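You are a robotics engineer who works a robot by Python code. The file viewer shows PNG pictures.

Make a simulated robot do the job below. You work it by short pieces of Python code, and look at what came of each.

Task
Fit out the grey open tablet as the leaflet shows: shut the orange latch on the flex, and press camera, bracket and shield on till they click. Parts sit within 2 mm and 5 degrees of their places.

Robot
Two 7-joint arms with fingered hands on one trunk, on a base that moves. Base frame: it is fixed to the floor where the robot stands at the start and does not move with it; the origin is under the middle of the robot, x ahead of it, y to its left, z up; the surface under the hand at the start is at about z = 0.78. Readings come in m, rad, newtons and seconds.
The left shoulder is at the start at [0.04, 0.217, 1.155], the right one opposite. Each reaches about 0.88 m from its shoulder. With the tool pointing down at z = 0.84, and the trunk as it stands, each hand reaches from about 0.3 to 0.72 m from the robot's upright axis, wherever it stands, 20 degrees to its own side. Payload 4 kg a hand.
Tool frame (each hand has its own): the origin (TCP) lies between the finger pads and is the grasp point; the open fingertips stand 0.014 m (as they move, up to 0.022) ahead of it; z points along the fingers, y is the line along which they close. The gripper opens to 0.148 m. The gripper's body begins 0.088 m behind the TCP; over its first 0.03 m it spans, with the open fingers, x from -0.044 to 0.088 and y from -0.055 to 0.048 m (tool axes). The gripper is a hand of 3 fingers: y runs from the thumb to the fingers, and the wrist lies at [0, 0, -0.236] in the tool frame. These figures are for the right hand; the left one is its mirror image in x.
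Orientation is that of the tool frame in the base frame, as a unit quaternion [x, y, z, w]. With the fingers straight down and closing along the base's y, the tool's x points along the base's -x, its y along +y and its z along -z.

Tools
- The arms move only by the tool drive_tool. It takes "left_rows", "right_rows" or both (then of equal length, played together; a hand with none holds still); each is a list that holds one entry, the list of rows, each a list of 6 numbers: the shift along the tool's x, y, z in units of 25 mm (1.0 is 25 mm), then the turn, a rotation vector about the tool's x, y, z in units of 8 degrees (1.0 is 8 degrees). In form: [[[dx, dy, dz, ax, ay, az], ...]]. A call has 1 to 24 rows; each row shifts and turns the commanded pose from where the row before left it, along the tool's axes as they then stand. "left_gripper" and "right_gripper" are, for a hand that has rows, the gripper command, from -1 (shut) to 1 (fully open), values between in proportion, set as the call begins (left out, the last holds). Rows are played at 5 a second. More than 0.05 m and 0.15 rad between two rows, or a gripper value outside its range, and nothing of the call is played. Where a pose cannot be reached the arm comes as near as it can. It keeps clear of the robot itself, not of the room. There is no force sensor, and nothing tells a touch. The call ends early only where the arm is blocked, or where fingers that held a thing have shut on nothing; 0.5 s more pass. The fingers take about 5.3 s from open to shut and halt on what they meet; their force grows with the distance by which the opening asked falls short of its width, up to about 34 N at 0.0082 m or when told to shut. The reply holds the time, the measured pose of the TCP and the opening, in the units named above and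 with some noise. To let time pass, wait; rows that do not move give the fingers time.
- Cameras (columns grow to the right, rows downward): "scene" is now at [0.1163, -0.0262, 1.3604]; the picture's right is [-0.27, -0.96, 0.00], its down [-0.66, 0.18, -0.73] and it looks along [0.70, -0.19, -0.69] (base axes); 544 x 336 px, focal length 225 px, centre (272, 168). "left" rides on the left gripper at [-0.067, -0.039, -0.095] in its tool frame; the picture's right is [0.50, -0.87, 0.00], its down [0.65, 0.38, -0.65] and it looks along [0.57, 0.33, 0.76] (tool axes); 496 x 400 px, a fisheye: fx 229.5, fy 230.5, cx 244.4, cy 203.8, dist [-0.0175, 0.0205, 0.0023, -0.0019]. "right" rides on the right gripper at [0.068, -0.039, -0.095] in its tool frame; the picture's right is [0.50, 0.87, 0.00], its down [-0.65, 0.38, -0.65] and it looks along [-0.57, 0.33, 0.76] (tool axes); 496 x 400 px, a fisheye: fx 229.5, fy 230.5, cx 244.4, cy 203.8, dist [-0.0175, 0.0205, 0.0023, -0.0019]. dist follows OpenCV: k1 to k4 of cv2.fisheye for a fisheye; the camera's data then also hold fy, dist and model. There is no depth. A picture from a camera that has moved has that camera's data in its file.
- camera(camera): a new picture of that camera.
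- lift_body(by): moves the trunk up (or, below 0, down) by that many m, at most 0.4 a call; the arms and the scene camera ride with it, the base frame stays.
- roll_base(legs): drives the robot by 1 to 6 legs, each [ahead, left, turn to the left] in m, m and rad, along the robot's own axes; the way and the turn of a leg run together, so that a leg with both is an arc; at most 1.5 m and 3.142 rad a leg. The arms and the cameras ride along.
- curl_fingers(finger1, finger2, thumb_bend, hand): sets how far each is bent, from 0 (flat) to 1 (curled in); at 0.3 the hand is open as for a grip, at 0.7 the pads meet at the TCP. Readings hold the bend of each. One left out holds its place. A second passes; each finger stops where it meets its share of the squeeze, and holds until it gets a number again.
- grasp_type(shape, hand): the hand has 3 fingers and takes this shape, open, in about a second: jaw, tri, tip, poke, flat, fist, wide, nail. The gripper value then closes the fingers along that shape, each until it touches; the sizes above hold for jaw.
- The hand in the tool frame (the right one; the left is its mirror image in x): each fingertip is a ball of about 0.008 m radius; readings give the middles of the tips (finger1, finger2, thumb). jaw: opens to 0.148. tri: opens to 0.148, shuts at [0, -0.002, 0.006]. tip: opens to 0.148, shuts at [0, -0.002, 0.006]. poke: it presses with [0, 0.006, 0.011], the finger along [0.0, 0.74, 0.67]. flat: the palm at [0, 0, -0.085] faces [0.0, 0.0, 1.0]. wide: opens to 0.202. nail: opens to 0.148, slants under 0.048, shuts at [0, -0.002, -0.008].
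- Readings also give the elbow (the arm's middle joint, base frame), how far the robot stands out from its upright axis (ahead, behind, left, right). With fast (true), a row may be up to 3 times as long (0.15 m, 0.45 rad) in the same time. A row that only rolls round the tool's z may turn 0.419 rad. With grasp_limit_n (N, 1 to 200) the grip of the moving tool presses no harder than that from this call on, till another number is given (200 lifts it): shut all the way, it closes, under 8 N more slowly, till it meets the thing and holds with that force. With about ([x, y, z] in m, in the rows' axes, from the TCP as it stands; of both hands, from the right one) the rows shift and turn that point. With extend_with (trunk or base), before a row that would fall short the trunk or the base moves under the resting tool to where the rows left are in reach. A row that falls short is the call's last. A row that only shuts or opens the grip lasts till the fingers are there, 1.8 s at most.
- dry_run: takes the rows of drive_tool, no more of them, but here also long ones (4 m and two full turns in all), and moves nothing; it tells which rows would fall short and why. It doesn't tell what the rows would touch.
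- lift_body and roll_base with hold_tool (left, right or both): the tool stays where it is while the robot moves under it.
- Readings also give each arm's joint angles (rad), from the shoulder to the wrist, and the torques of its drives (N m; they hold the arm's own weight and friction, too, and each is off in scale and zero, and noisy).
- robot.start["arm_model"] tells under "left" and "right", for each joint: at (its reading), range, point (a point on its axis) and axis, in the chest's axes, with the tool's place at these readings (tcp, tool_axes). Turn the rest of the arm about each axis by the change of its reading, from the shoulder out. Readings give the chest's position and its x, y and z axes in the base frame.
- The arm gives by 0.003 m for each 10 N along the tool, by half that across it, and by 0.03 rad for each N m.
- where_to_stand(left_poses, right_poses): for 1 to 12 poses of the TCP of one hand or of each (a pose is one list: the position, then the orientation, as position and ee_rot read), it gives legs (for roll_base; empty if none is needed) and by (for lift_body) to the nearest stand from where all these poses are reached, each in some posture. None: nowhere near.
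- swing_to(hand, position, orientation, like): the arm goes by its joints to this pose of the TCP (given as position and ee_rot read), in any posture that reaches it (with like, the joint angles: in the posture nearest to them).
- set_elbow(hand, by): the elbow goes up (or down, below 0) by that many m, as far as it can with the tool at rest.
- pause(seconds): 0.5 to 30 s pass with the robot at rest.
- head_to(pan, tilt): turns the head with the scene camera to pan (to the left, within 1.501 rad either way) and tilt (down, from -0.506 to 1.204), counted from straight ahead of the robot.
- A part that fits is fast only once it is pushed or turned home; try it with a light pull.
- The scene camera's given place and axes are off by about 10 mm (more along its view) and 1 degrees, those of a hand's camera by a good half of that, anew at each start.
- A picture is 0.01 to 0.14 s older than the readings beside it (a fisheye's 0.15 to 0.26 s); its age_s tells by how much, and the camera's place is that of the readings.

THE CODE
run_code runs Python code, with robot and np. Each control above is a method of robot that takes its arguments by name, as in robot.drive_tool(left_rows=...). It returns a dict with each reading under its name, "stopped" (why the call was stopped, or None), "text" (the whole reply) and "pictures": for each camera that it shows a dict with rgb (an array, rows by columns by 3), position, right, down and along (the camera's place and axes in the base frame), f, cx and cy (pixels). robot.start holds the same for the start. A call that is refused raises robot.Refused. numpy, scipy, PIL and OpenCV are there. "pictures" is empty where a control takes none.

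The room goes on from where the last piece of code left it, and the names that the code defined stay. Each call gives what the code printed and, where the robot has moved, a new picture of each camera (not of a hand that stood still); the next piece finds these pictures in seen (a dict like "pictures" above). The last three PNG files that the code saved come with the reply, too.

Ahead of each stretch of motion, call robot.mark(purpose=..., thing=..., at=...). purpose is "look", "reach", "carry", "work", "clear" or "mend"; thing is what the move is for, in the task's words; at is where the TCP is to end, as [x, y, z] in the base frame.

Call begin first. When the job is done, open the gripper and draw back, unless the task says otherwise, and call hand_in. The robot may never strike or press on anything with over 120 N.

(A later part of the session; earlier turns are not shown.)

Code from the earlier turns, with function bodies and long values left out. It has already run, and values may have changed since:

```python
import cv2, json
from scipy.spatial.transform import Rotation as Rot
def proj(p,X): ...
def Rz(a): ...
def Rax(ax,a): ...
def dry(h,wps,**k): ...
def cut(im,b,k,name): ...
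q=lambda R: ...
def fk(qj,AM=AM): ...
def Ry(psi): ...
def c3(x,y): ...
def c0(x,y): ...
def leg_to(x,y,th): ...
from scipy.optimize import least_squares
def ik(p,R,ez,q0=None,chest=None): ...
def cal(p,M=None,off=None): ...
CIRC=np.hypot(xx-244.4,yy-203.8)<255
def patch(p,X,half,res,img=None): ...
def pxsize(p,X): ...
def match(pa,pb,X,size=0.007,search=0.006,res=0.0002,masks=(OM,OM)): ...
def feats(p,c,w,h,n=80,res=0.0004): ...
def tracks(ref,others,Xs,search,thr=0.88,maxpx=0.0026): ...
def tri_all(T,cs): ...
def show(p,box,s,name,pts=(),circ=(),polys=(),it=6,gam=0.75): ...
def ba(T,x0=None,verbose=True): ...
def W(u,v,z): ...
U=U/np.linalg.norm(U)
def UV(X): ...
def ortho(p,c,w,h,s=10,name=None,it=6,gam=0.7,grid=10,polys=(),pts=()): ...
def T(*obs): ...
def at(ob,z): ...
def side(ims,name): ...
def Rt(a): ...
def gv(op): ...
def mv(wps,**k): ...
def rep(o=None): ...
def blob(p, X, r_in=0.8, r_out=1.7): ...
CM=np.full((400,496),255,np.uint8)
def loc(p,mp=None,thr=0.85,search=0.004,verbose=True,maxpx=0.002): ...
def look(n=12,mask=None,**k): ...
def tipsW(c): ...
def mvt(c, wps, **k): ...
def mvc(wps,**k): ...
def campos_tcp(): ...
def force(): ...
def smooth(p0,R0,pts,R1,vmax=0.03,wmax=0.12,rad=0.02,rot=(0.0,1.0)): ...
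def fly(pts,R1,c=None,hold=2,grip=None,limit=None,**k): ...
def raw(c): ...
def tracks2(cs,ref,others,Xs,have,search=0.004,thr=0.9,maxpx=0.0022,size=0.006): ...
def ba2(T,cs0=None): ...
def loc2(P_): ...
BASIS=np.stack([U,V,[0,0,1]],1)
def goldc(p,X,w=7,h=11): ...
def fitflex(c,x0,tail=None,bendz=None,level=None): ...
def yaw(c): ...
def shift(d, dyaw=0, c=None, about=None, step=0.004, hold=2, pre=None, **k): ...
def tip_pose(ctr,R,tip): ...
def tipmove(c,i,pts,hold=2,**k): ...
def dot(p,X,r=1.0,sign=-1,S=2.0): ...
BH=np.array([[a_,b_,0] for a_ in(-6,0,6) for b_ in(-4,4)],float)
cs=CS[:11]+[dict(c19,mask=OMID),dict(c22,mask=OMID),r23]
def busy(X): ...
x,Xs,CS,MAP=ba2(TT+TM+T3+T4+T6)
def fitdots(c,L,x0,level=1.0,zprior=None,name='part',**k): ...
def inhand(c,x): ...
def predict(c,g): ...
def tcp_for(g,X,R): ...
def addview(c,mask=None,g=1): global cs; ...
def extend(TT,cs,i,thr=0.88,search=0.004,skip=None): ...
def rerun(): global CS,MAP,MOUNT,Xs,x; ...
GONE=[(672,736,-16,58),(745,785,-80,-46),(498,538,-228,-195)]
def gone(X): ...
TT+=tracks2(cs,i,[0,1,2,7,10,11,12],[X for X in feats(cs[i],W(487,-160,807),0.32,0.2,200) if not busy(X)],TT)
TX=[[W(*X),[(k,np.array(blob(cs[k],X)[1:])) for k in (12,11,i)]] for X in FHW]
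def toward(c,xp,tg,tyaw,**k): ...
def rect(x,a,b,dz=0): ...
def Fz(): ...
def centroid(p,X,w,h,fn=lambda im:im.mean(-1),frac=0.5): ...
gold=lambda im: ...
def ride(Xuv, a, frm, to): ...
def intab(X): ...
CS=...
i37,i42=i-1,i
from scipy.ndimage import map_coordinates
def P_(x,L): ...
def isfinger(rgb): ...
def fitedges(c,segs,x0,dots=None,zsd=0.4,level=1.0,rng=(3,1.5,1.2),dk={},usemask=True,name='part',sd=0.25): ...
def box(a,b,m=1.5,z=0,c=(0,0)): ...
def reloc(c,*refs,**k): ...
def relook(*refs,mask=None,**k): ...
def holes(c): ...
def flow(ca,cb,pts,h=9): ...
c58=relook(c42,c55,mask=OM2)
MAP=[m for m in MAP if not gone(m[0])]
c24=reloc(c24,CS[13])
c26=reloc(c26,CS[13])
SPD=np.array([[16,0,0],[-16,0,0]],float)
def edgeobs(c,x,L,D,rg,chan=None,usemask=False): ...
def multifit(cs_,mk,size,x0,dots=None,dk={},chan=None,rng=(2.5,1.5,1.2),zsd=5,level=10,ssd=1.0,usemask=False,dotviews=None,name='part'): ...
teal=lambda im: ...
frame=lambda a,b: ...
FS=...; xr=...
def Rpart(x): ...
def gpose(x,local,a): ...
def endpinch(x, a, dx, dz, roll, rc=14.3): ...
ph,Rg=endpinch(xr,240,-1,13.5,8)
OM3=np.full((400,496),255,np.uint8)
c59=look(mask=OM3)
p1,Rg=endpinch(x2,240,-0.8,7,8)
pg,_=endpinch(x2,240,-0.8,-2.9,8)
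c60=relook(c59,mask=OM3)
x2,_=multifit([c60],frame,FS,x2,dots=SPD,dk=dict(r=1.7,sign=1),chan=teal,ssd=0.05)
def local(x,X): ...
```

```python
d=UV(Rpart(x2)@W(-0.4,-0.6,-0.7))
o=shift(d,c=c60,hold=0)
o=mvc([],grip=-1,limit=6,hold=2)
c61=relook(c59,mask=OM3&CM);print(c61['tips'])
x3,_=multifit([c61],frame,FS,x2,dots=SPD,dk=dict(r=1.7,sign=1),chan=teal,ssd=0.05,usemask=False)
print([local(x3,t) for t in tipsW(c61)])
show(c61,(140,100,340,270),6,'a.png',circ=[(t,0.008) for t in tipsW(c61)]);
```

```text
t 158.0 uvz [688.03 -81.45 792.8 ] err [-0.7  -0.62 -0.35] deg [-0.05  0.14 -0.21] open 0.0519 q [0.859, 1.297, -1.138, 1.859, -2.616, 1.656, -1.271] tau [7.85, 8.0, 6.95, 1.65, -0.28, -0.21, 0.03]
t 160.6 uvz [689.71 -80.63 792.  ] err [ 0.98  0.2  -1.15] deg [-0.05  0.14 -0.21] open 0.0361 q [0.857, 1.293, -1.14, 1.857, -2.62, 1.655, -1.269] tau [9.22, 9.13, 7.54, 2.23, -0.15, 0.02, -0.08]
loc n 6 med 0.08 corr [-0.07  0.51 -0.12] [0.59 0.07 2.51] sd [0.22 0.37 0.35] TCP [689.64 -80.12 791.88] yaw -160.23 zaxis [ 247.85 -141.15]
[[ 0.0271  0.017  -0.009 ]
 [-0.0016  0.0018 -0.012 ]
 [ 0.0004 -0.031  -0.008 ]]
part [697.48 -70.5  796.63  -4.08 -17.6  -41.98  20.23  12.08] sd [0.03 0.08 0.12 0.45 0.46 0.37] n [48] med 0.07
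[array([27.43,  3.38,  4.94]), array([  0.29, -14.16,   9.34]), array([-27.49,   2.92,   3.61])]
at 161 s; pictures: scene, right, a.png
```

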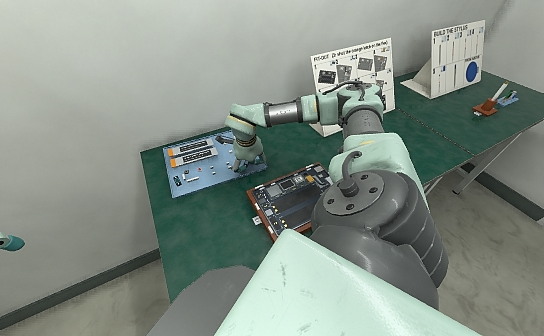

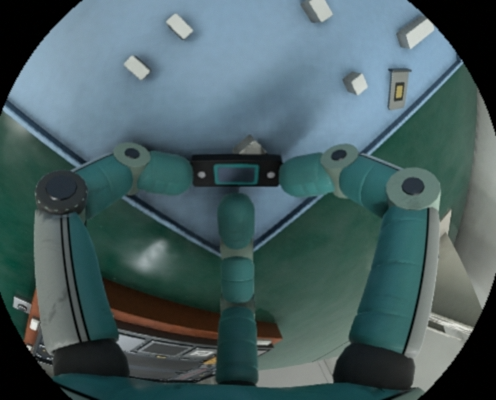

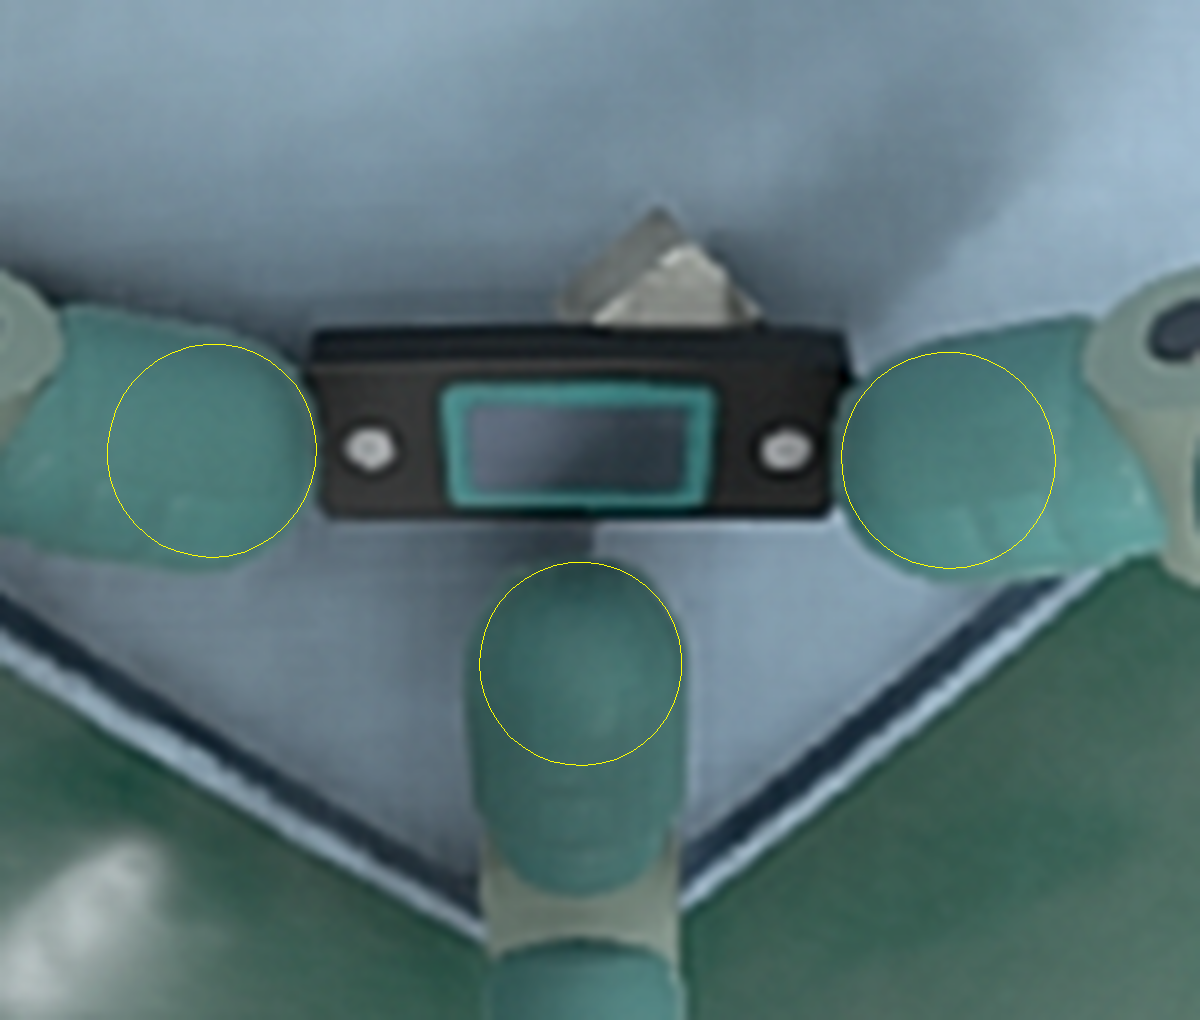

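```python
robot.mark(purpose='carry',thing='speaker',at=W(430.3,-277,811).tolist())
GONE.append((670,730,-100,-42));MAP=[m for m in MAP if not gone(m[0])]
G=inhand(c61,x3)
o=shift((-2,0,14),c=c61,step=0.004)
c62=relook(c59,mask=OM3&CM);print(c62['tips'],predict(c62,G))
def fitsp(c,x0,**k): return multifit([c],frame,FS,x0,dots=SPD,dk=dict(r=1.7,sign=1),chan=teal,ssd=0.03,**k)[0]
x4=fitsp(c62,predict(c62,G));print([local(x4,t) for t in tipsW(c62)])
show(c62,(140,100,340,270),6,'a.png');
```

```text
t 161.9 uvz [687.42 -81.97 807.  ] err [-0.22 -1.86  1.12] deg [-0.01 -0.11 -0.13] open 0.0357 q [0.883, 1.309, -1.134, 1.883, -2.615, 1.691, -1.285] tau [9.34, 9.22, 7.5, 2.13, -0.13, 0.02, -0.09]
loc n 6 med 0.07 corr [ 0.52  1.55 -1.05] [0.8  0.61 3.28] sd [0.23 0.37 0.39] TCP [687.95 -80.42 805.95] yaw -160.18 zaxis [ 249.31 -140.22]
[[ 0.0271  0.017  -0.009 ]
 [-0.0016  0.0018 -0.012 ]
 [ 0.0004 -0.031  -0.008 ]] [695.76   -70.8    810.71    -4.2138 -17.6384 -43.1908]
part [695.38 -71.43 810.64  -8.05 -12.95 -43.32  20.21  12.08] sd [0.03 0.08 0.12 0.55 0.55 0.41] n [48] med 0.08
[array([27.19,  3.83,  5.73]), array([  0.19, -14.34,   7.86]), array([-27.7 ,   2.98,   3.58])]
at 162 s; pictures: scene, right, a.png
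```

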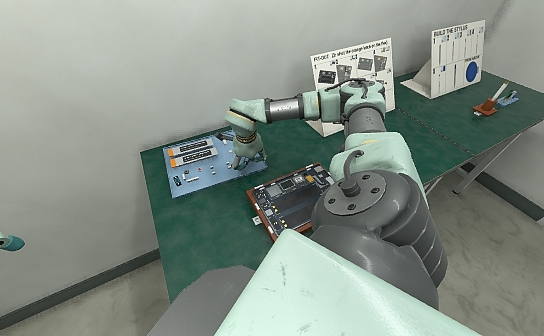

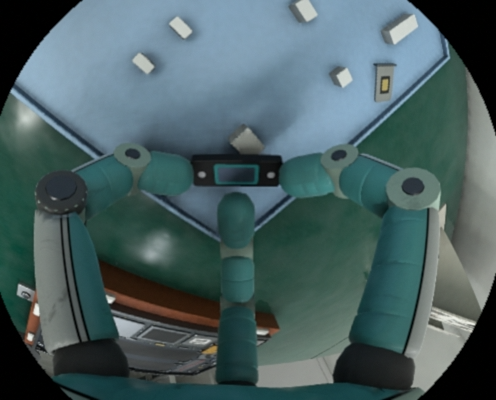

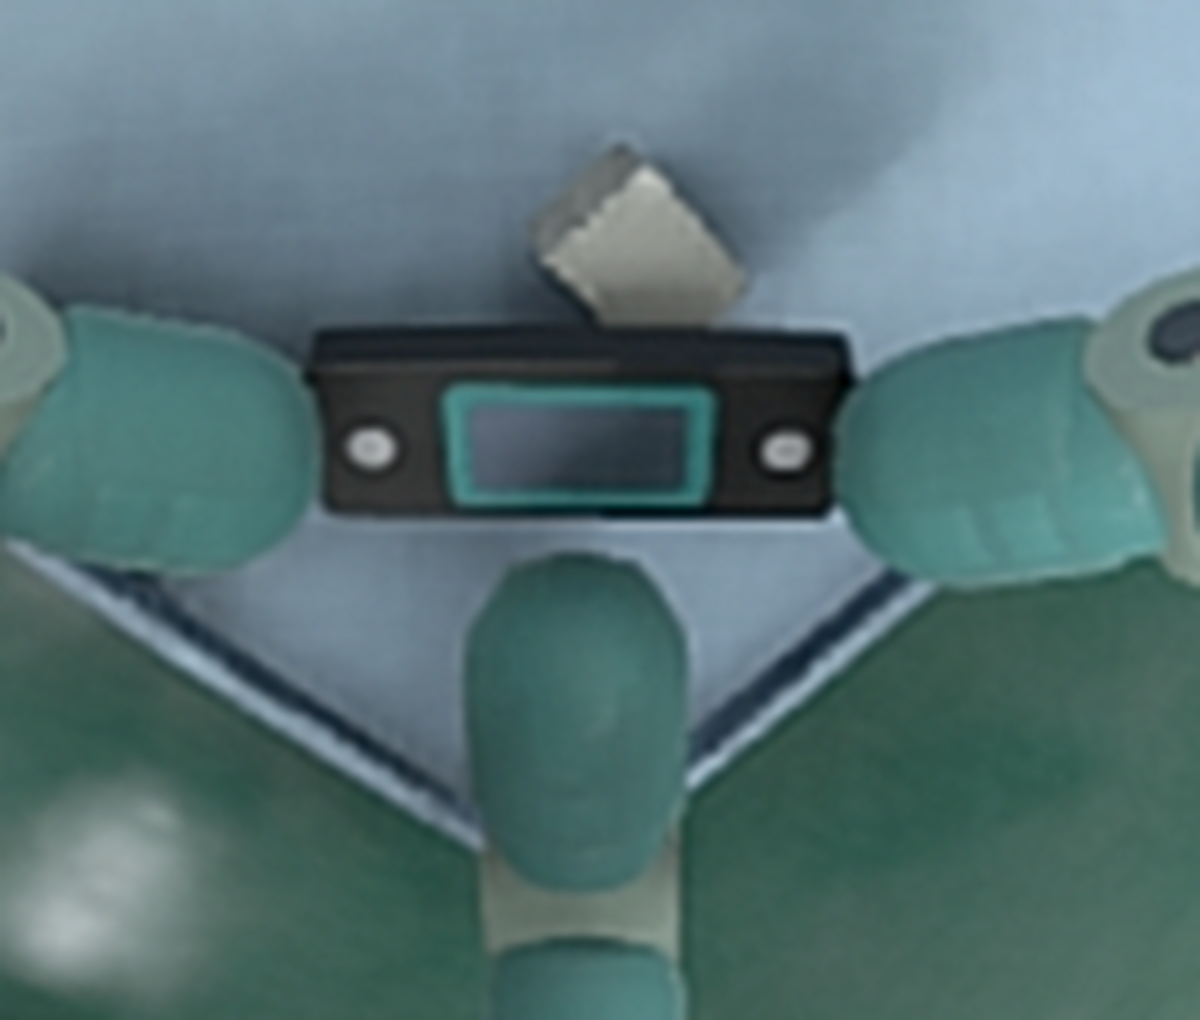

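```python
def spmodel(a,b,w,h,dz):
    return box(a,b,2)+[([-18,-w/2,-dz],[-11,-w/2,-dz]),([11,-w/2,-dz],[18,-w/2,-dz]),([-18,w/2,-dz-h],[18,w/2,-dz-h])]
xa,_=multifit([CS[13],c24,c26,CS[7]],frame,FS,xr,dots=SPD,dk=dict(r=1.7,sign=1),chan=teal,ssd=0.03)
for c,x0 in ((c59,[698.78,-69.77,797.15]),(c60,[698.68,-69.93,796.57])):
    _,SS=multifit([c],spmodel,[20.2,12.08,16,4.7,0.3],np.r_[x0,xa[3:]],dots=SPD,dk=dict(r=1.7,sign=1),chan=teal,level=0.1,ssd=np.array([.1,.3,.3,.3,.1]))
def fitsp(c,x0,**k): return multifit([c],spmodel,SS,x0,dots=SPD,dk=dict(r=1.7,sign=1),chan=teal,ssd=0.02,**k)[0]
fitsp(c61,x3);x4=fitsp(c62,x4);print([local(x4,t) for t in tipsW(c62)])
G=inhand(c62,x4)
def level_pose(G,X,a,tilt=(0,0)):
    R=BASIS@Rot.from_rotvec([*tilt,0],degrees=True).as_matrix()@Rz(a)@G[1].T;return tcp_for(G,X,R),R
pt,Rn=level_pose(G,(430.4,-263.2,824),0);print(pt,UV(Rn[:,2]))
o=fly([(680,-84,838),(pt[0],pt[1],840),pt],Rn,c=c62,vmax=0.026,rot=(0.05,0.9))
PM=OM3&CM;cv2.rectangle(PM,(188,150),(285,192),0,-1)
c63=look(mask=PM)
x4=fitsp(c63,predict(c63,G));print(predict(c63,G))
show(c63,(140,80,340,250),6,'a.png',gam=0.55);
```

```text
part [699.44 -69.74 796.84  -2.56 -19.82 -40.32  20.21  12.08] sd [0.01 0.01 0.04 0.28 0.24 0.06] n [48, 48, 48, 48] med 0.09
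part [698.43 -69.98 797.6   -2.52 -19.81 -39.61  20.27  13.48  14.95   5.96   0.82] sd [0.05 0.12 0.25 0.1  0.1  0.1 ] n [98] med 0.1
part [698.65 -69.83 796.61  -2.52 -19.78 -39.36  20.18  12.03  15.61   4.86   0.42] sd [0.03 0.08 0.13 0.1  0.1  0.1 ] n [98] med 0.1
part [697.49 -70.56 796.54  -4.05 -17.09 -41.97  20.19  12.04  15.61   4.86   0.43] sd [0.03 0.07 0.11 0.34 0.36 0.31] n [98] med 0.1
part [696.05 -69.05 813.9  -11.14 -24.77 -36.81  20.17  12.04  15.6    4.87   0.44] sd [0.05 0.16 0.25 0.35 0.51 0.37] n [85] med 0.19
[array([27.43, -1.45, -2.92]), array([ -0.24, -16.24,   6.01]), array([-26.65,   3.71,   5.29])]
(np.float64(427.48), np.float64(-277.89), np.float64(818.17)) [-173.95  -65.2  -982.59]
t 166.6 uvz [ 426.36 -277.94  819.9 ] err [-1.12 -0.05  1.73] deg [ 0.14  0.51 -0.1 ] open 0.0357 q [0.742, 2.028, -1.539, 2.155, -1.909, 1.121, -2.203] tau [-1.33, 11.15, 4.95, 1.14, 0.03, 0.17, -0.08]
loc n 7 med 0.19 corr [-0.   -0.01  0.07] [-0.56  0.41 -0.23] sd [0.06 0.09 0.16] TCP [ 426.36 -277.95  819.97] yaw -123.79 zaxis [-183.25  -62.94]
part [ 428.7  -265.21  822.22    3.25   11.22   -5.82   20.2    12.04   15.6     4.85    0.42] sd [0.04 0.09 0.11 0.22 0.47 0.39] n [77] med 0.1
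[ 429.36   -263.28    825.81      0.1108    0.535    -0.1174]
at 167 s; pictures: scene, right, a.png
```

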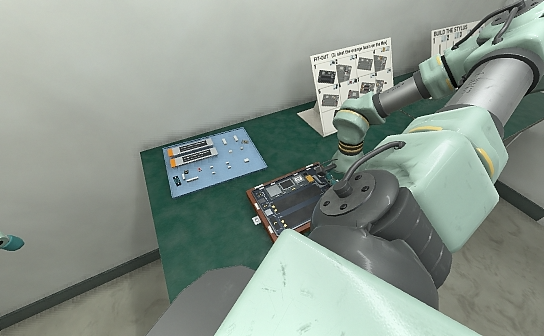

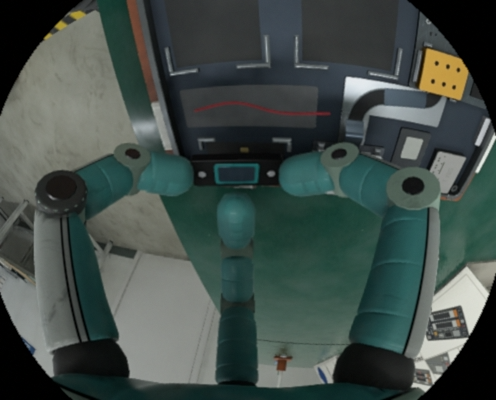

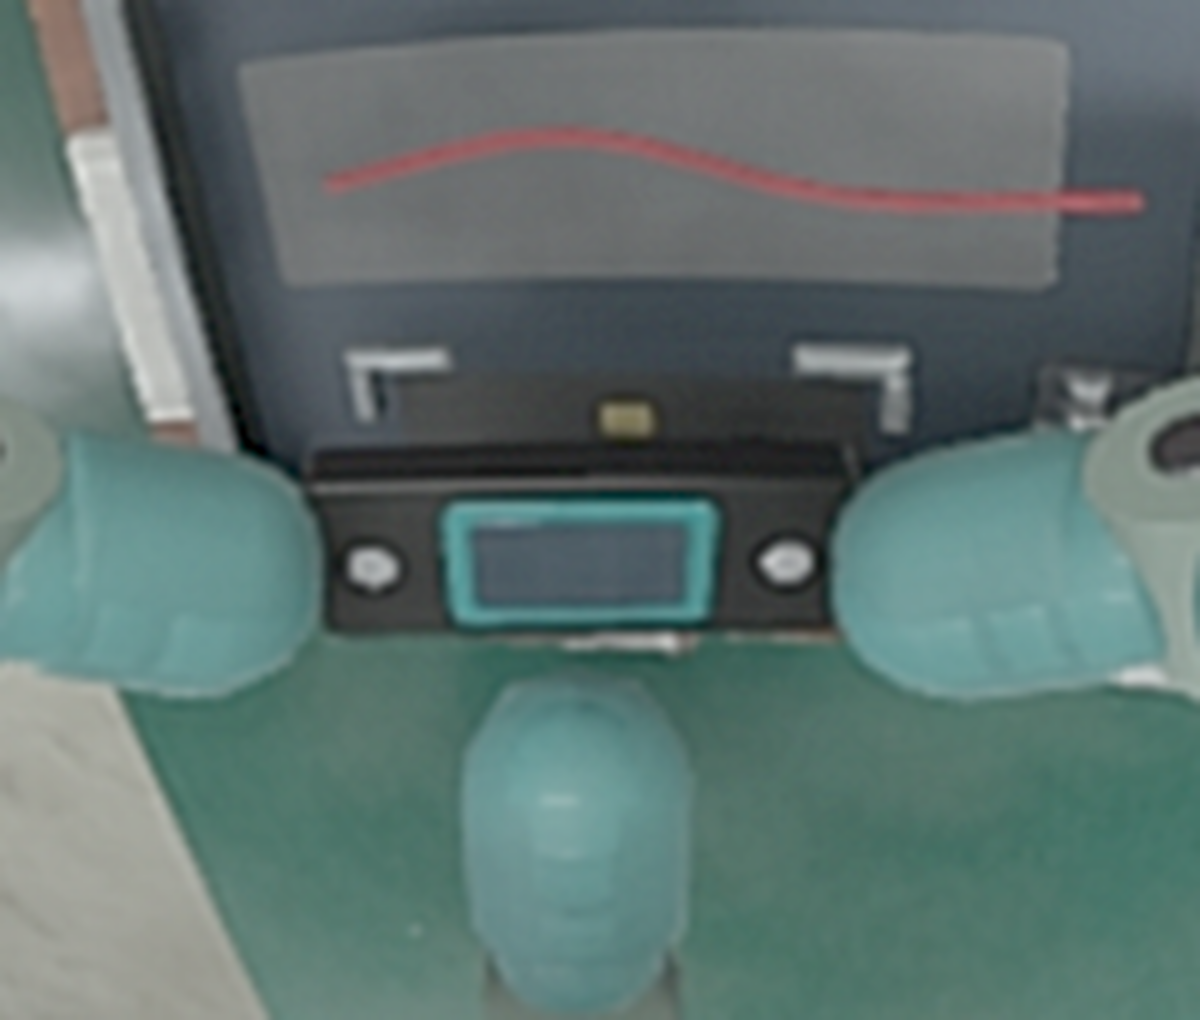

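```python
G61=inhand(c61,fitsp(c61,x3));print(predict(c63,G61))
fitsp(c62,predict(c62,G61),rng=(1.2,1.0));print(predict(c62,G61))
i63=addview(c63,g=4);print(extend(TT,cs,i63,skip=lambda X:gone(X) or not intab(X)))
BW=BH+[519.1,-211.8,812.6]
for X in BW[[0,1,4,5]]: TX.append([W(*X),[(k,np.array(dot(cs[k],X,S=1.2)[1:])) for k in (i63,i37)]])
TT+=tracks2(cs,i63,[10,11,12,14,i37,i42],[X for X in feats(cs[i63],W(470,-215,808),0.12,0.16,60) if not gone(X) and intab(X)],TT,thr=0.85)
import io,contextlib
def rerunq():
    b=io.StringIO()
    with contextlib.redirect_stdout(b): rerun()
    print(b.getvalue().split('\n')[0],b.getvalue().split('\n')[-3:-1])
    global MAP
    MAP=[m for m in MAP if intab(m[0]) or UV(m[0])[0]>640]
rerunq();print(UV(Xs[-6:]));c63=CS[i63];print(UV(c63['tcp'][0]))
x4=fitsp(c63,predict(c63,G61),rng=(1.2,1.0),level=1.5,zsd=0.4)
side([ortho(c,(430,-260,809.2),40,70,12,gam=0.55,grid=5) for c in (CS[10],CS[12],c63)],'b.png')
```

```text
part [697.49 -70.56 796.54  -4.05 -17.09 -41.97  20.19  12.04  15.61   4.86   0.43] sd [0.03 0.07 0.11 0.34 0.36 0.31] n [98] med 0.1
[ 428.69   -265.22    822.66      1.2692   10.8576   -6.0191]
part [695.78 -71.03 810.58  -1.91 -18.29 -42.53  20.18  12.02  15.63   4.87   0.42] sd [0.03 0.07 0.11 0.33 0.36 0.32] n [94] med 0.1
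[695.78   -70.86   810.62    -4.1713 -17.1347 -43.1081]
8
[ -3.5608   6.3354   3.6763 -11.0791   1.4351   4.4861]  [' [-0.19  0.02  0.2   0.35 -0.08 -0.77]] ', 'med 0.09097298436394624 n per view [66 27 61 21 50 37 35 34 31 31 30 56 45 42 29 13 28 16 19]']
[[ 430.58 -260.89  807.89]
 [ 430.51 -265.88  807.88]
 [ 511.88 -215.84  815.06]
 [ 511.44 -207.97  815.66]
 [ 523.87 -215.73  814.74]
 [ 523.52 -207.85  815.06]]
[ 426.17 -277.96  820.1 ]
part [ 428.77 -264.98  822.39    3.34   11.28   -5.9    20.2    12.04   15.59    4.85    0.42] sd [0.04 0.08 0.11 0.22 0.45 0.38] n [75] med 0.11
at 167 s; pictures: b.png
```

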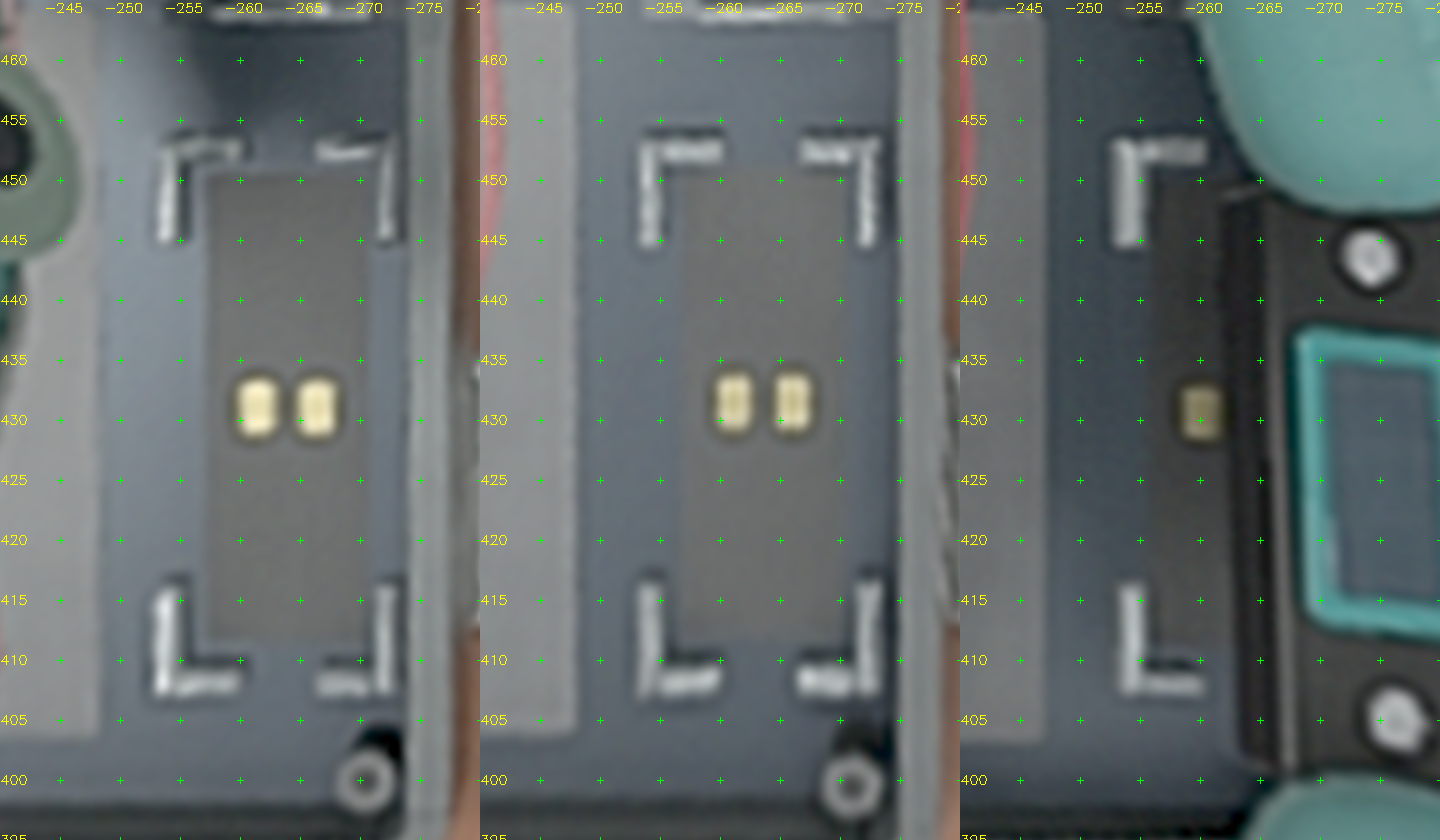

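```python
TX=TX[:-4]
x4[3]=2.5;G=inhand(c63,x4)
pt,Rn=level_pose(G,(430.4,-263.2,817),0,(0,1));print(pt,UV(Rn[:,2]))
o=fly([(pt[0],pt[1],pt[2]+4),pt],Rn,c=c63,vmax=0.004,wmax=0.07,rad=0.002,rot=(0,0.6))
c64=relook(c63,mask=PM);print(predict(c64,G),[UV(t) for t in tipsW(c64)])
x5=fitsp(c64,predict(c64,G),rng=(1.2,1.0),level=1.5,zsd=0.4)
def outline(x,a,b,dz=0): return list(P_(x,[[a/2,b/2,dz],[a/2,-b/2,dz],[-a/2,-b/2,dz],[-a/2,b/2,dz]]))
ortho(c64,(430,-262,809.2),40,70,16,'a.png',gam=0.55,grid=5,polys=[outline(x5,42,15.7,-5.3)]);
```

```text
(np.float64(429.55), np.float64(-276.42), np.float64(814.83)) [   5.63 -103.37 -994.63]
t 168.8 uvz [ 430.31 -275.67  814.4 ] err [ 0.76  0.75 -0.43] deg [ 0.06  0.03 -0.12] open 0.0357 q [0.806, 2.08, -1.66, 2.286, -2.204, 0.97, -1.998] tau [-2.31, 10.29, 4.79, 1.08, 0.0, 0.14, -0.08]
loc n 7 med 0.25 corr [-0.5  -0.31  0.39] [-0.36 -2.33  0.03] sd [0.07 0.06 0.16] TCP [ 429.81 -275.98  814.79] yaw -119.23 zaxis [   7.18 -102.75]
[ 430.68   -262.76    816.97      0.0386    0.8989   -0.1135] [array([ 457.54, -259.44,  821.32]), array([ 430.52, -277.  ,  826.96]), array([ 402.86, -259.82,  820.97])]
part [ 430.48 -262.88  817.16   -0.19    1.97   -0.82   20.19   12.03   15.61    4.86    0.42] sd [0.02 0.09 0.1  0.27 0.49 0.39] n [48] med 0.09
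at 169 s; pictures: scene, right, a.png
```

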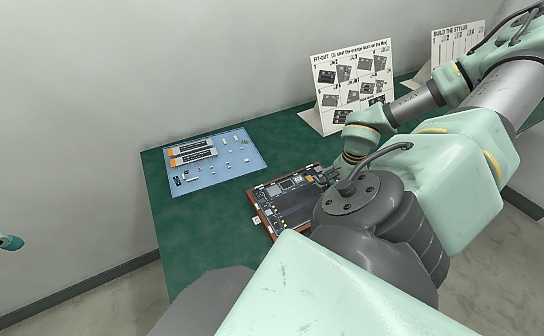

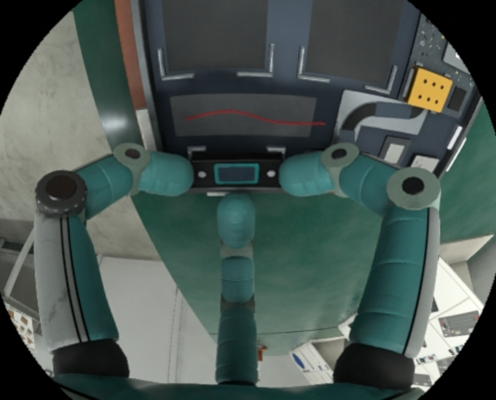

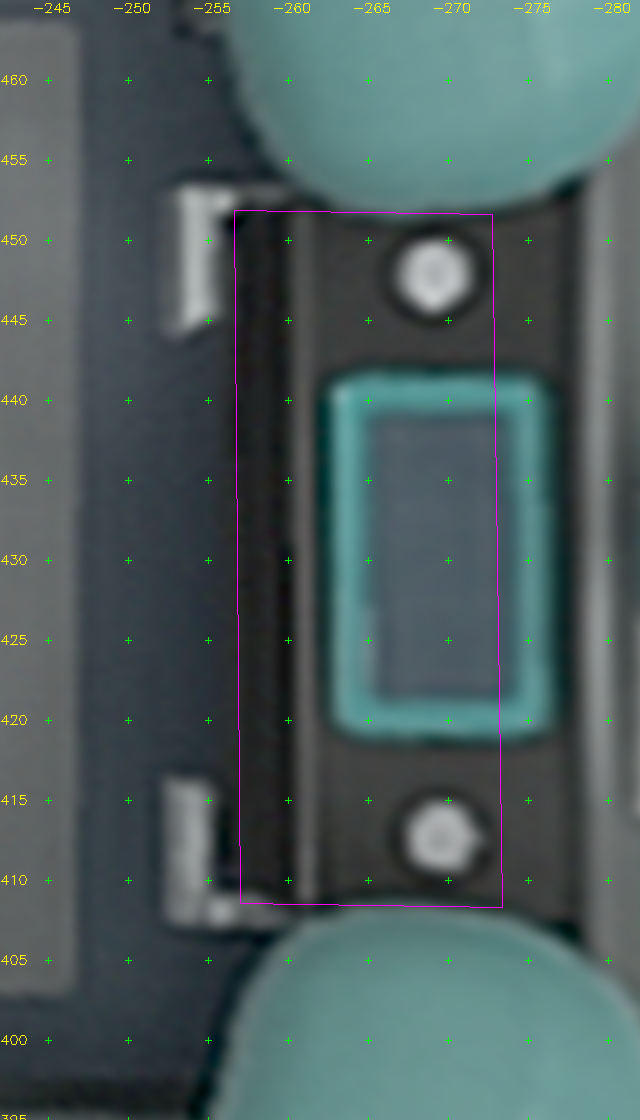

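```python
G=inhand(c64,x5)
o=shift((-0.1,-0.15,-4.4),0.6,c=c64,about=x5[:3],step=0.0012)
c65=relook(c63,c64,mask=PM);print(predict(c65,G),[UV(t) for t in tipsW(c65)])
x5=fitsp(c65,predict(c65,G),rng=(1.2,1.0),level=1.5,zsd=0.4)
ortho(c65,(430,-262,809.2),40,70,16,'a.png',gam=0.55,grid=5,polys=[outline(x5,42,15.7,-5.3)]);
```

```text
t 170.1 uvz [ 429.24 -276.48  811.1 ] err [-0.6  -0.35  0.71] deg [-0.24 -0.45  0.04] open 0.0364 q [0.808, 2.073, -1.676, 2.288, -2.231, 0.96, -1.981] tau [-2.27, 9.33, 3.81, 2.02, 0.25, 0.01, -0.07]
loc n 15 med 0.22 corr [1.13 0.41 0.26] [-0.27 -0.36 -2.89] sd [0.04 0.05 0.13] TCP [ 430.37 -276.07  811.36] yaw -118.80 zaxis [  16.18 -107.16]
[ 430.92   -262.96    813.68     -0.4616    1.499    -0.3523] [array([ 457.91, -259.28,  818.05]), array([ 430.99, -277.04,  823.55]), array([ 403.31, -260.57,  817.7 ])]
part [ 431.71 -262.8   814.58   -2.65    2.5     0.09   20.2    12.03   15.61    4.86    0.42] sd [0.03 0.09 0.11 0.3  0.56 0.41] n [58] med 0.16
at 170 s; pictures: scene, right, a.png
```

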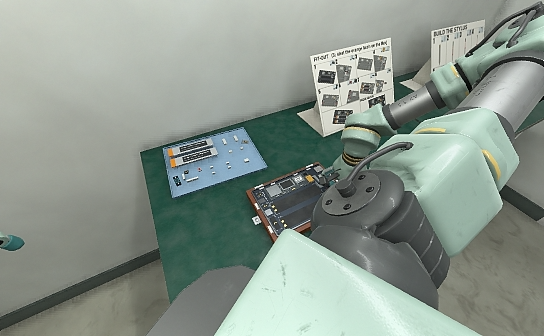

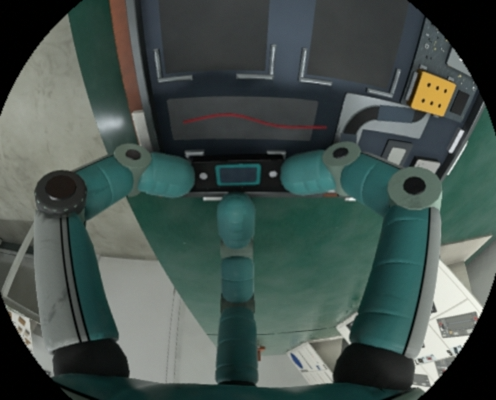

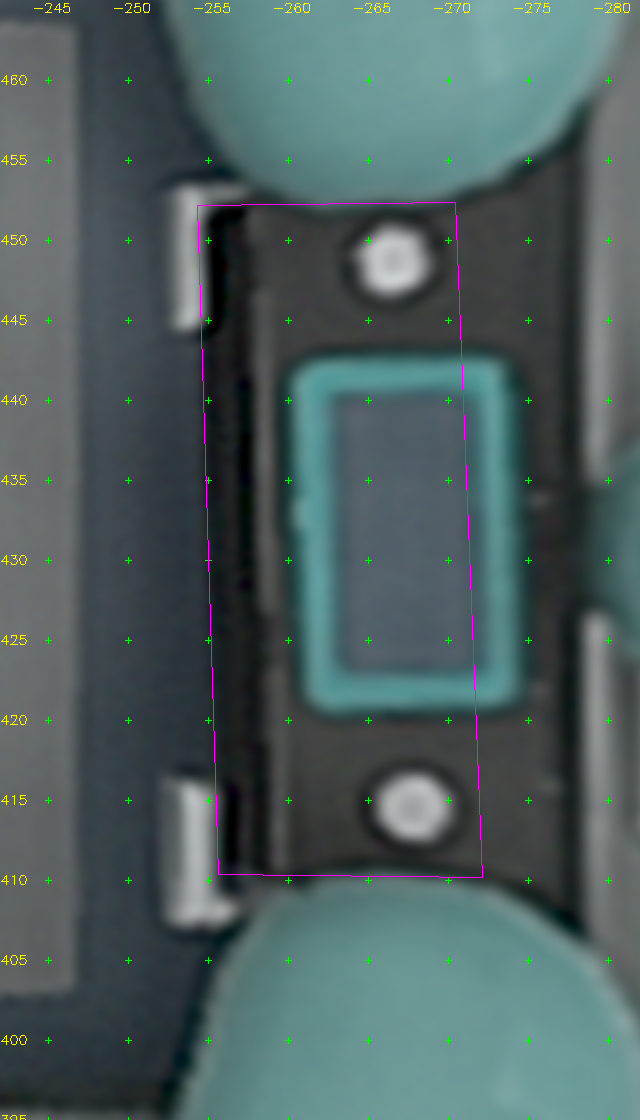

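```python
o=shift((-0.4,-0.25,2.0),0,step=0.001)
c66=relook(c63,c64,mask=PM);print(predict(c66,G),[UV(t) for t in tipsW(c66)])
x6=fitsp(c66,x5+np.r_[UV(c66['tcp'][0]-c65['tcp'][0]),0,0,0],rng=(1.5,1.0),level=1.5,zsd=0.4)
ortho(c66,(430,-262,809.2),40,70,16,'a.png',gam=0.55,grid=5,polys=[outline(x6,42,15.7,-5.3)]);
```

```text
t 171.2 uvz [ 428.71 -276.38  811.7 ] err [-0.73  0.01 -0.69] deg [-0.31 -0.36  0.04] open 0.0364 q [0.806, 2.075, -1.672, 2.288, -2.225, 0.96, -1.986] tau [-2.43, 10.26, 4.82, 1.67, -0.05, 0.2, -0.06]
loc n 17 med 0.15 corr [ 1.32 -0.46  0.13] [-0.67  0.03 -2.56] sd [0.04 0.04 0.13] TCP [ 430.04 -276.84  811.83] yaw -118.78 zaxis [  14.21 -108.71]
[ 430.58   -263.73    814.13     -0.5515    1.6139   -0.3414] [array([ 457.85, -258.69,  818.39]), array([ 430.68, -277.79,  824.02]), array([ 402.35, -261.16,  818.68])]
part [ 431.   -263.12  815.04   -2.15    1.81    1.38   20.2    12.03   15.61    4.86    0.41] sd [0.02 0.1  0.12 0.28 0.53 0.4 ] n [54] med 0.12
at 171 s; pictures: scene, a.png
```

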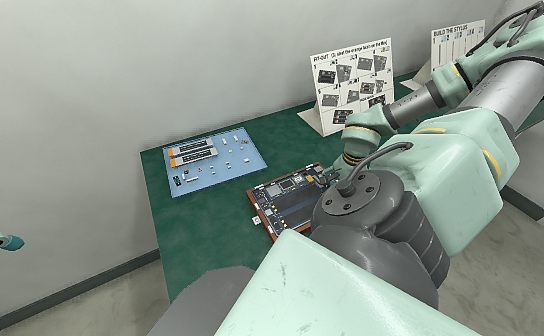

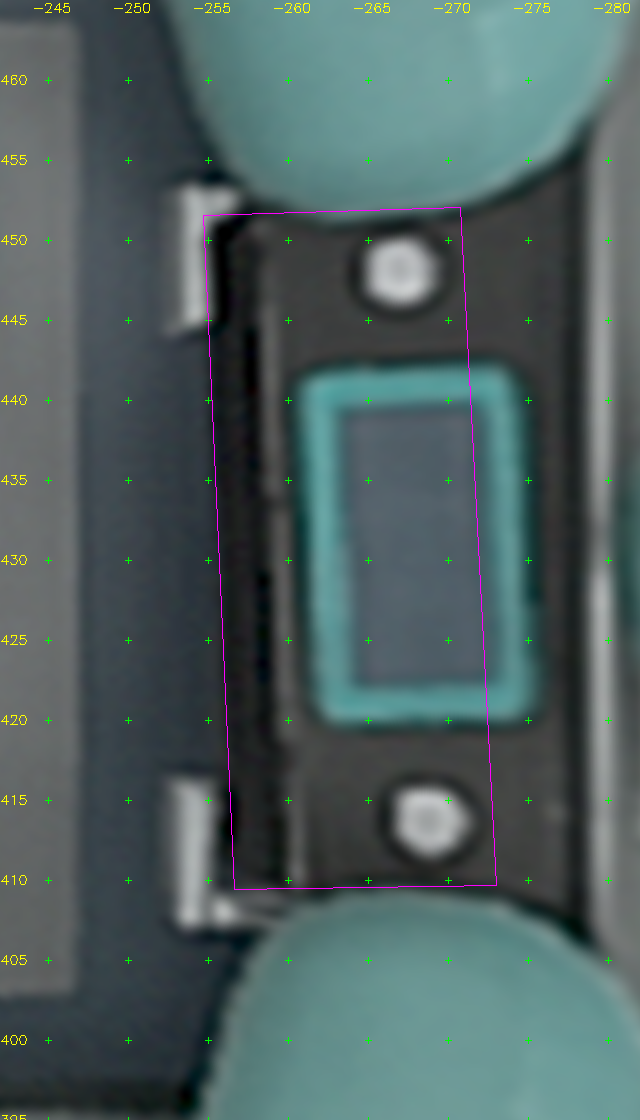

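```python
o=shift((-0.5,0,0.2),-1.1,about=x6[:3],step=0.001)
c67=relook(c63,c64,mask=PM)
x6=fitsp(c67,x6+np.r_[UV(c67['tcp'][0]-c66['tcp'][0]),0,0,-1],rng=(1.5,1.0),level=1.5,zsd=0.4)
if abs(x6[0]-430.4)<0.6 and abs(x6[1]+263.2)<0.5 and abs(x6[5])<1.0:
    robot.mark(purpose='clear',thing='speaker',at=W(431,-277,813).tolist())
    o=mvc([],grip=gv(0.053),hold=2)
    c68=relook(c63,c64,mask=PM);print(c68['tips'])
    x7=fitsp(c68,[430.4,-263.2,812.8,0,0,0],rng=(2.5,1.5,1.0),level=4,zsd=1)
    ortho(c68,(430,-262,809.2),40,70,16,'a.png',gam=0.55,grid=5,polys=[outline(x7,42,15.7,-5.3)]);
```

```text
t 171.9 uvz [ 428.38 -276.24  813.1 ] err [-0.31  0.11  0.51] deg [-0.28 -0.25  0.  ] open 0.0364 q [0.806, 2.077, -1.67, 2.29, -2.222, 0.967, -1.972] tau [-1.74, 10.03, 4.65, 1.8, 0.09, 0.19, -0.01]
loc n 17 med 0.18 corr [ 1.22 -0.24 -0.66] [-0.8   0.11  8.7 ] sd [0.04 0.04 0.12] TCP [ 429.61 -276.47  812.44] yaw -119.26 zaxis [  11.49 -108.41]
part [ 430.64 -262.67  815.73   -0.93    1.9     0.91   20.2    12.03   15.61    4.86    0.42] sd [0.02 0.09 0.11 0.28 0.49 0.38] n [52] med 0.1
at 172 s; pictures: scene
```

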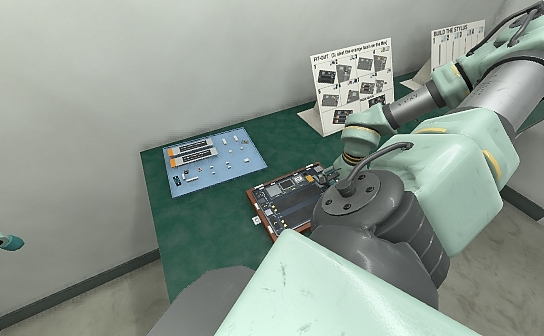

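```python
o=shift((-0.2,-0.5,-0.3),-0.7,about=x6[:3],step=0.001)
c67b=relook(c63,c64,mask=PM)
x6=fitsp(c67b,x6+np.r_[UV(c67b['tcp'][0]-c67['tcp'][0]),0,0,-0.6],rng=(1.5,1.0),level=1.5,zsd=0.4)
if abs(x6[0]-430.4)<0.6 and abs(x6[1]+263.2)<0.55 and abs(x6[5])<1.0:
    robot.mark(purpose='clear',thing='speaker',at=W(431,-277,813).tolist())
    o=mvc([],grip=gv(0.053),hold=2)
    c68=relook(c63,c64,mask=PM);print(c68['tips'])
    x7=fitsp(c68,[430.4,-263.2,812.8,0,0,0],rng=(2.5,1.5,1.0),level=4,zsd=1)
    ortho(c68,(430,-262,809.2),40,70,16,'a.png',gam=0.55,grid=5,polys=[outline(x7,42,15.7,-5.3)]);
```

```text
t 172.6 uvz [ 427.68 -277.89  814.2 ] err [-0.65 -1.07  1.91] deg [-0.28 -0.28  0.19] open 0.0364 q [0.808, 2.077, -1.672, 2.286, -2.218, 0.967, -1.969] tau [-2.18, 9.54, 4.69, 1.18, 0.06, 0.16, 0.0]
loc n 17 med 0.19 corr [ 1.59  0.97 -1.94] [-1.19  0.24  2.47] sd [0.04 0.04 0.12] TCP [ 429.26 -276.92  812.26] yaw -120.13 zaxis [  10.21 -108.9 ]
part [ 430.47 -262.79  815.93   -0.62    1.25    0.86   20.18   12.03   15.62    4.87    0.43] sd [0.02 0.11 0.13 0.29 0.51 0.41] n [52] med 0.11
t 174.9 uvz [ 429.83 -276.37  813.2 ] err [1.51 0.46 0.91] deg [ 0.07 -0.59  0.11] open 0.052 q [0.812, 2.08, -1.672, 2.286, -2.215, 0.962, -1.97] tau [-3.51, 8.84, 3.36, 1.43, 0.25, 0.37, -0.14]
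loc n 17 med 0.1 corr [ 0.28 -0.49  1.05] [-0.2  -3.78 -1.36] sd [0.04 0.04 0.13] TCP [ 430.11 -276.86  814.25] yaw -120.46 zaxis [  19.08 -101.81]
[[ 0.0292  0.0179 -0.0058]
 [-0.0286  0.0167 -0.0044]
 [-0.0002 -0.0319 -0.0061]]
part [ 430.09 -263.65  813.22    6.11   -0.88    0.     20.19   12.03   15.61    4.86    0.42] sd [0.03 0.1  0.13 0.25 0.51 0.43] n [59] med 0.1
at 175 s; pictures: scene, right, a.png
```

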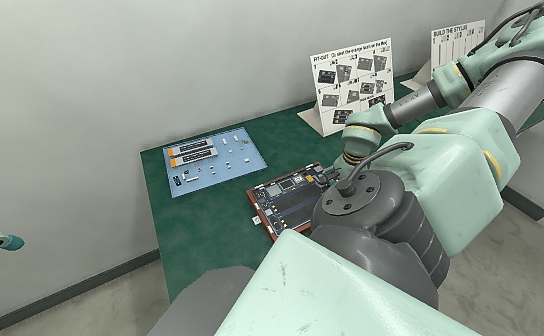

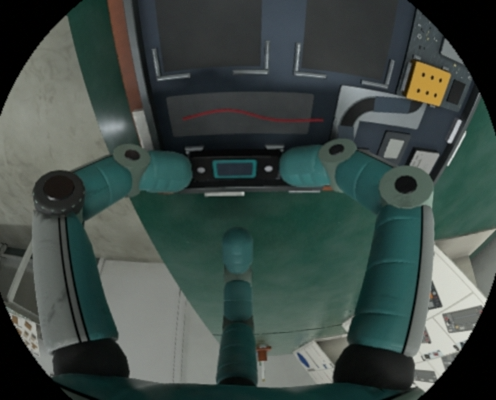

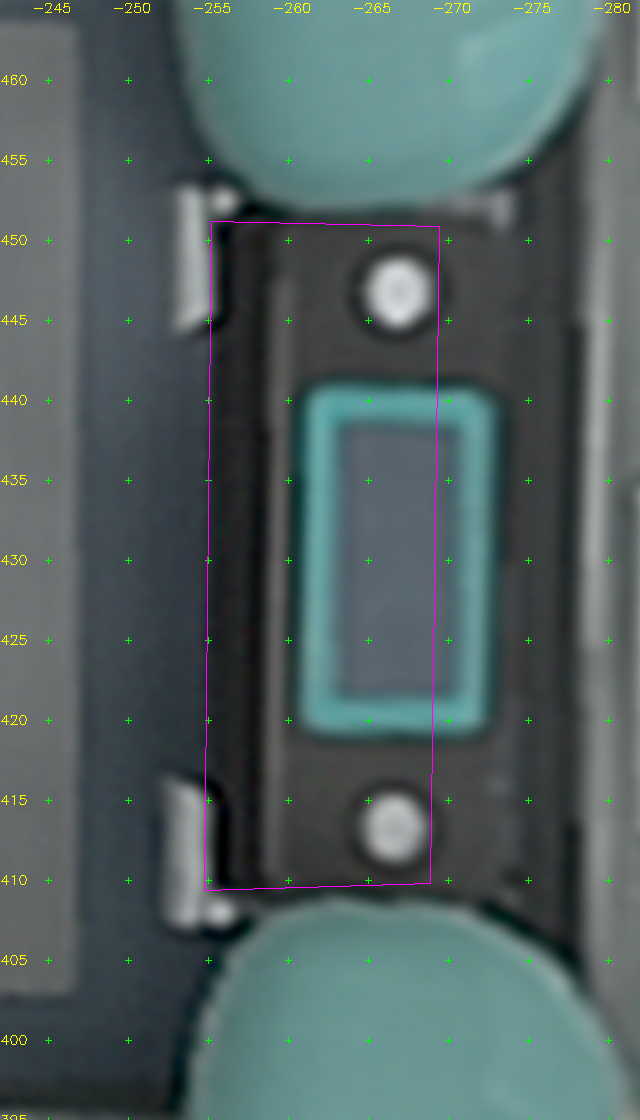

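```python
o=fly([(429,-277,823),(433,-268,828)],Rt(205),vmax=0.008,rad=0.005,rot=(0.45,1))
c69=relook(c63,c64,CS[i42],mask=OM3)
x8=fitsp(c69,x7,rng=(2.0,1.5,1.0),level=4,zsd=1)
multifit([c68,c69],frame,SS[:2],x7,dots=SPD,dk=dict(r=1.7,sign=1),chan=teal,ssd=0.3,rng=(1.5,1.0))
ortho(c69,(430,-262,809.2),40,70,16,'a.png',gam=0.55,grid=5);
```

```text
t 178.2 uvz [ 432.61 -268.42  828.8 ] err [-0.39 -0.42  0.8 ] deg [-0.29 -0.21  0.25] open 0.0534 q [0.956, 2.131, -1.689, 2.251, -2.021, 1.016, -1.599] tau [-3.42, 8.12, 5.49, 0.95, 0.04, 0.11, -0.02]
loc n 20 med 0.23 corr [ 1.11  0.41 -1.25] [-0.01  0.9   4.69] sd [0.05 0.06 0.17] TCP [ 433.71 -268.01  827.55] yaw -154.48 zaxis [ 2.87 -5.09]
part [ 430.31 -263.12  812.9    -3.18   -1.      0.37   20.18   12.01   15.63    4.86    0.41] sd [0.1  0.11 0.23 0.37 0.33 0.15] n [92] med 0.1
part [ 430.07 -264.14  812.5    -3.72   -1.28    0.04   20.42   10.44] sd [0.02 0.05 0.07 0.97 0.42 0.3 ] n [48, 45] med 0.11
at 178 s; pictures: scene, right, a.png
```

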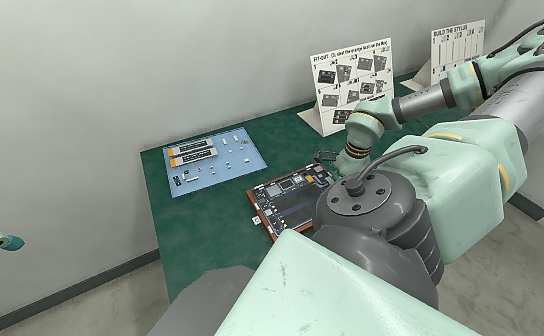

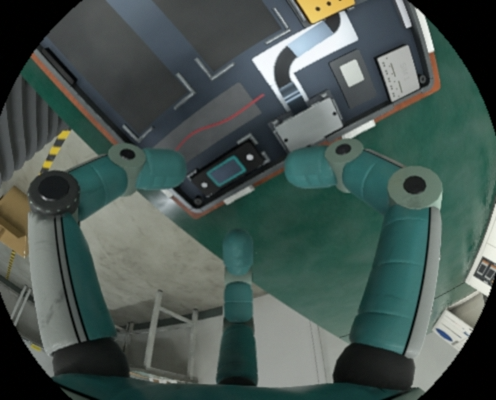

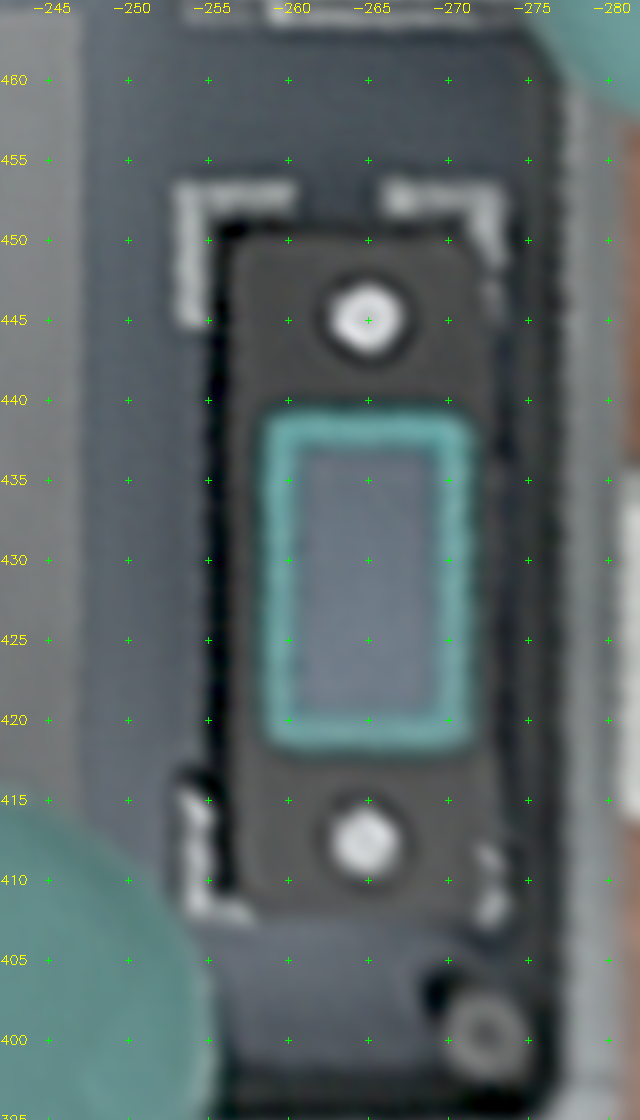

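```python
GONE.append((404,457,-276,-250));MAP=[m for m in MAP if not gone(m[0])]
xl=np.array([729.1,163.85,790.3,0,0,4.85])
ph,Rg=endpinch(xl,60,0.5,14,7,rc=13.5);pg,_=endpinch(xl,60,0.5,-2.3,7,rc=13.5);print(ph,pg,UV(Rg@[-.026,.015,0]))
robot.mark(purpose='reach',thing='speaker',at=W(*pg).tolist())
o=fly([(500,-200,842),(ph[0]-5,ph[1]-8,ph[2]+22),ph],Rg,c=c69,vmax=0.04,wmax=0.145,rot=(0,0.94))
c70=look(mask=OM3);print(c70['tips'])
def flip(x): return np.r_[x[:5],x[5]+180]
x2=flip(fitsp(c70,flip(xl),level=0.5,zsd=2))
show(c70,(120,60,360,270),5,'a.png',polys=[[W(*X) for X in outline(xl,42,15.7,-0.4)]]);
ortho(c70,(748,105,790),70,60,16,'b.png',grid=5);
```

```text
(np.float64(728.47), np.float64(177.24), np.float64(805.95)) (np.float64(728.47), np.float64(177.24), np.float64(789.65)) [-2.51 29.69  3.66]
t 184.8 uvz [730.34 175.51 806.3 ] err [ 1.87 -1.73  0.35] deg [ 0.05  0.08 -0.24] open 0.0534 q [1.196, 0.716, -1.243, 1.264, -2.33, 1.749, 0.918] tau [16.85, 2.87, 6.9, 2.76, 0.01, -0.06, 0.01]
loc n 12 med 0.56 corr [ 0.76 -0.83  0.1 ] [-0.73 -0.59 -3.22] sd [0.07 0.09 0.15] TCP [731.1  174.67 806.4 ] yaw 64.24 zaxis [-10.23 121.67]
[[ 0.0306  0.0174 -0.0053]
 [-0.0309  0.0174 -0.005 ]
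 [ 0.0005 -0.0354 -0.0045]]
part [729.2  163.99 789.66   0.89  -0.22 184.56  20.18  12.05  15.58   4.84   0.42] sd [0.02 0.1  0.14 0.25 0.38 0.26] n [98] med 0.1
at 185 s; pictures: scene, right, a.png, b.png
```

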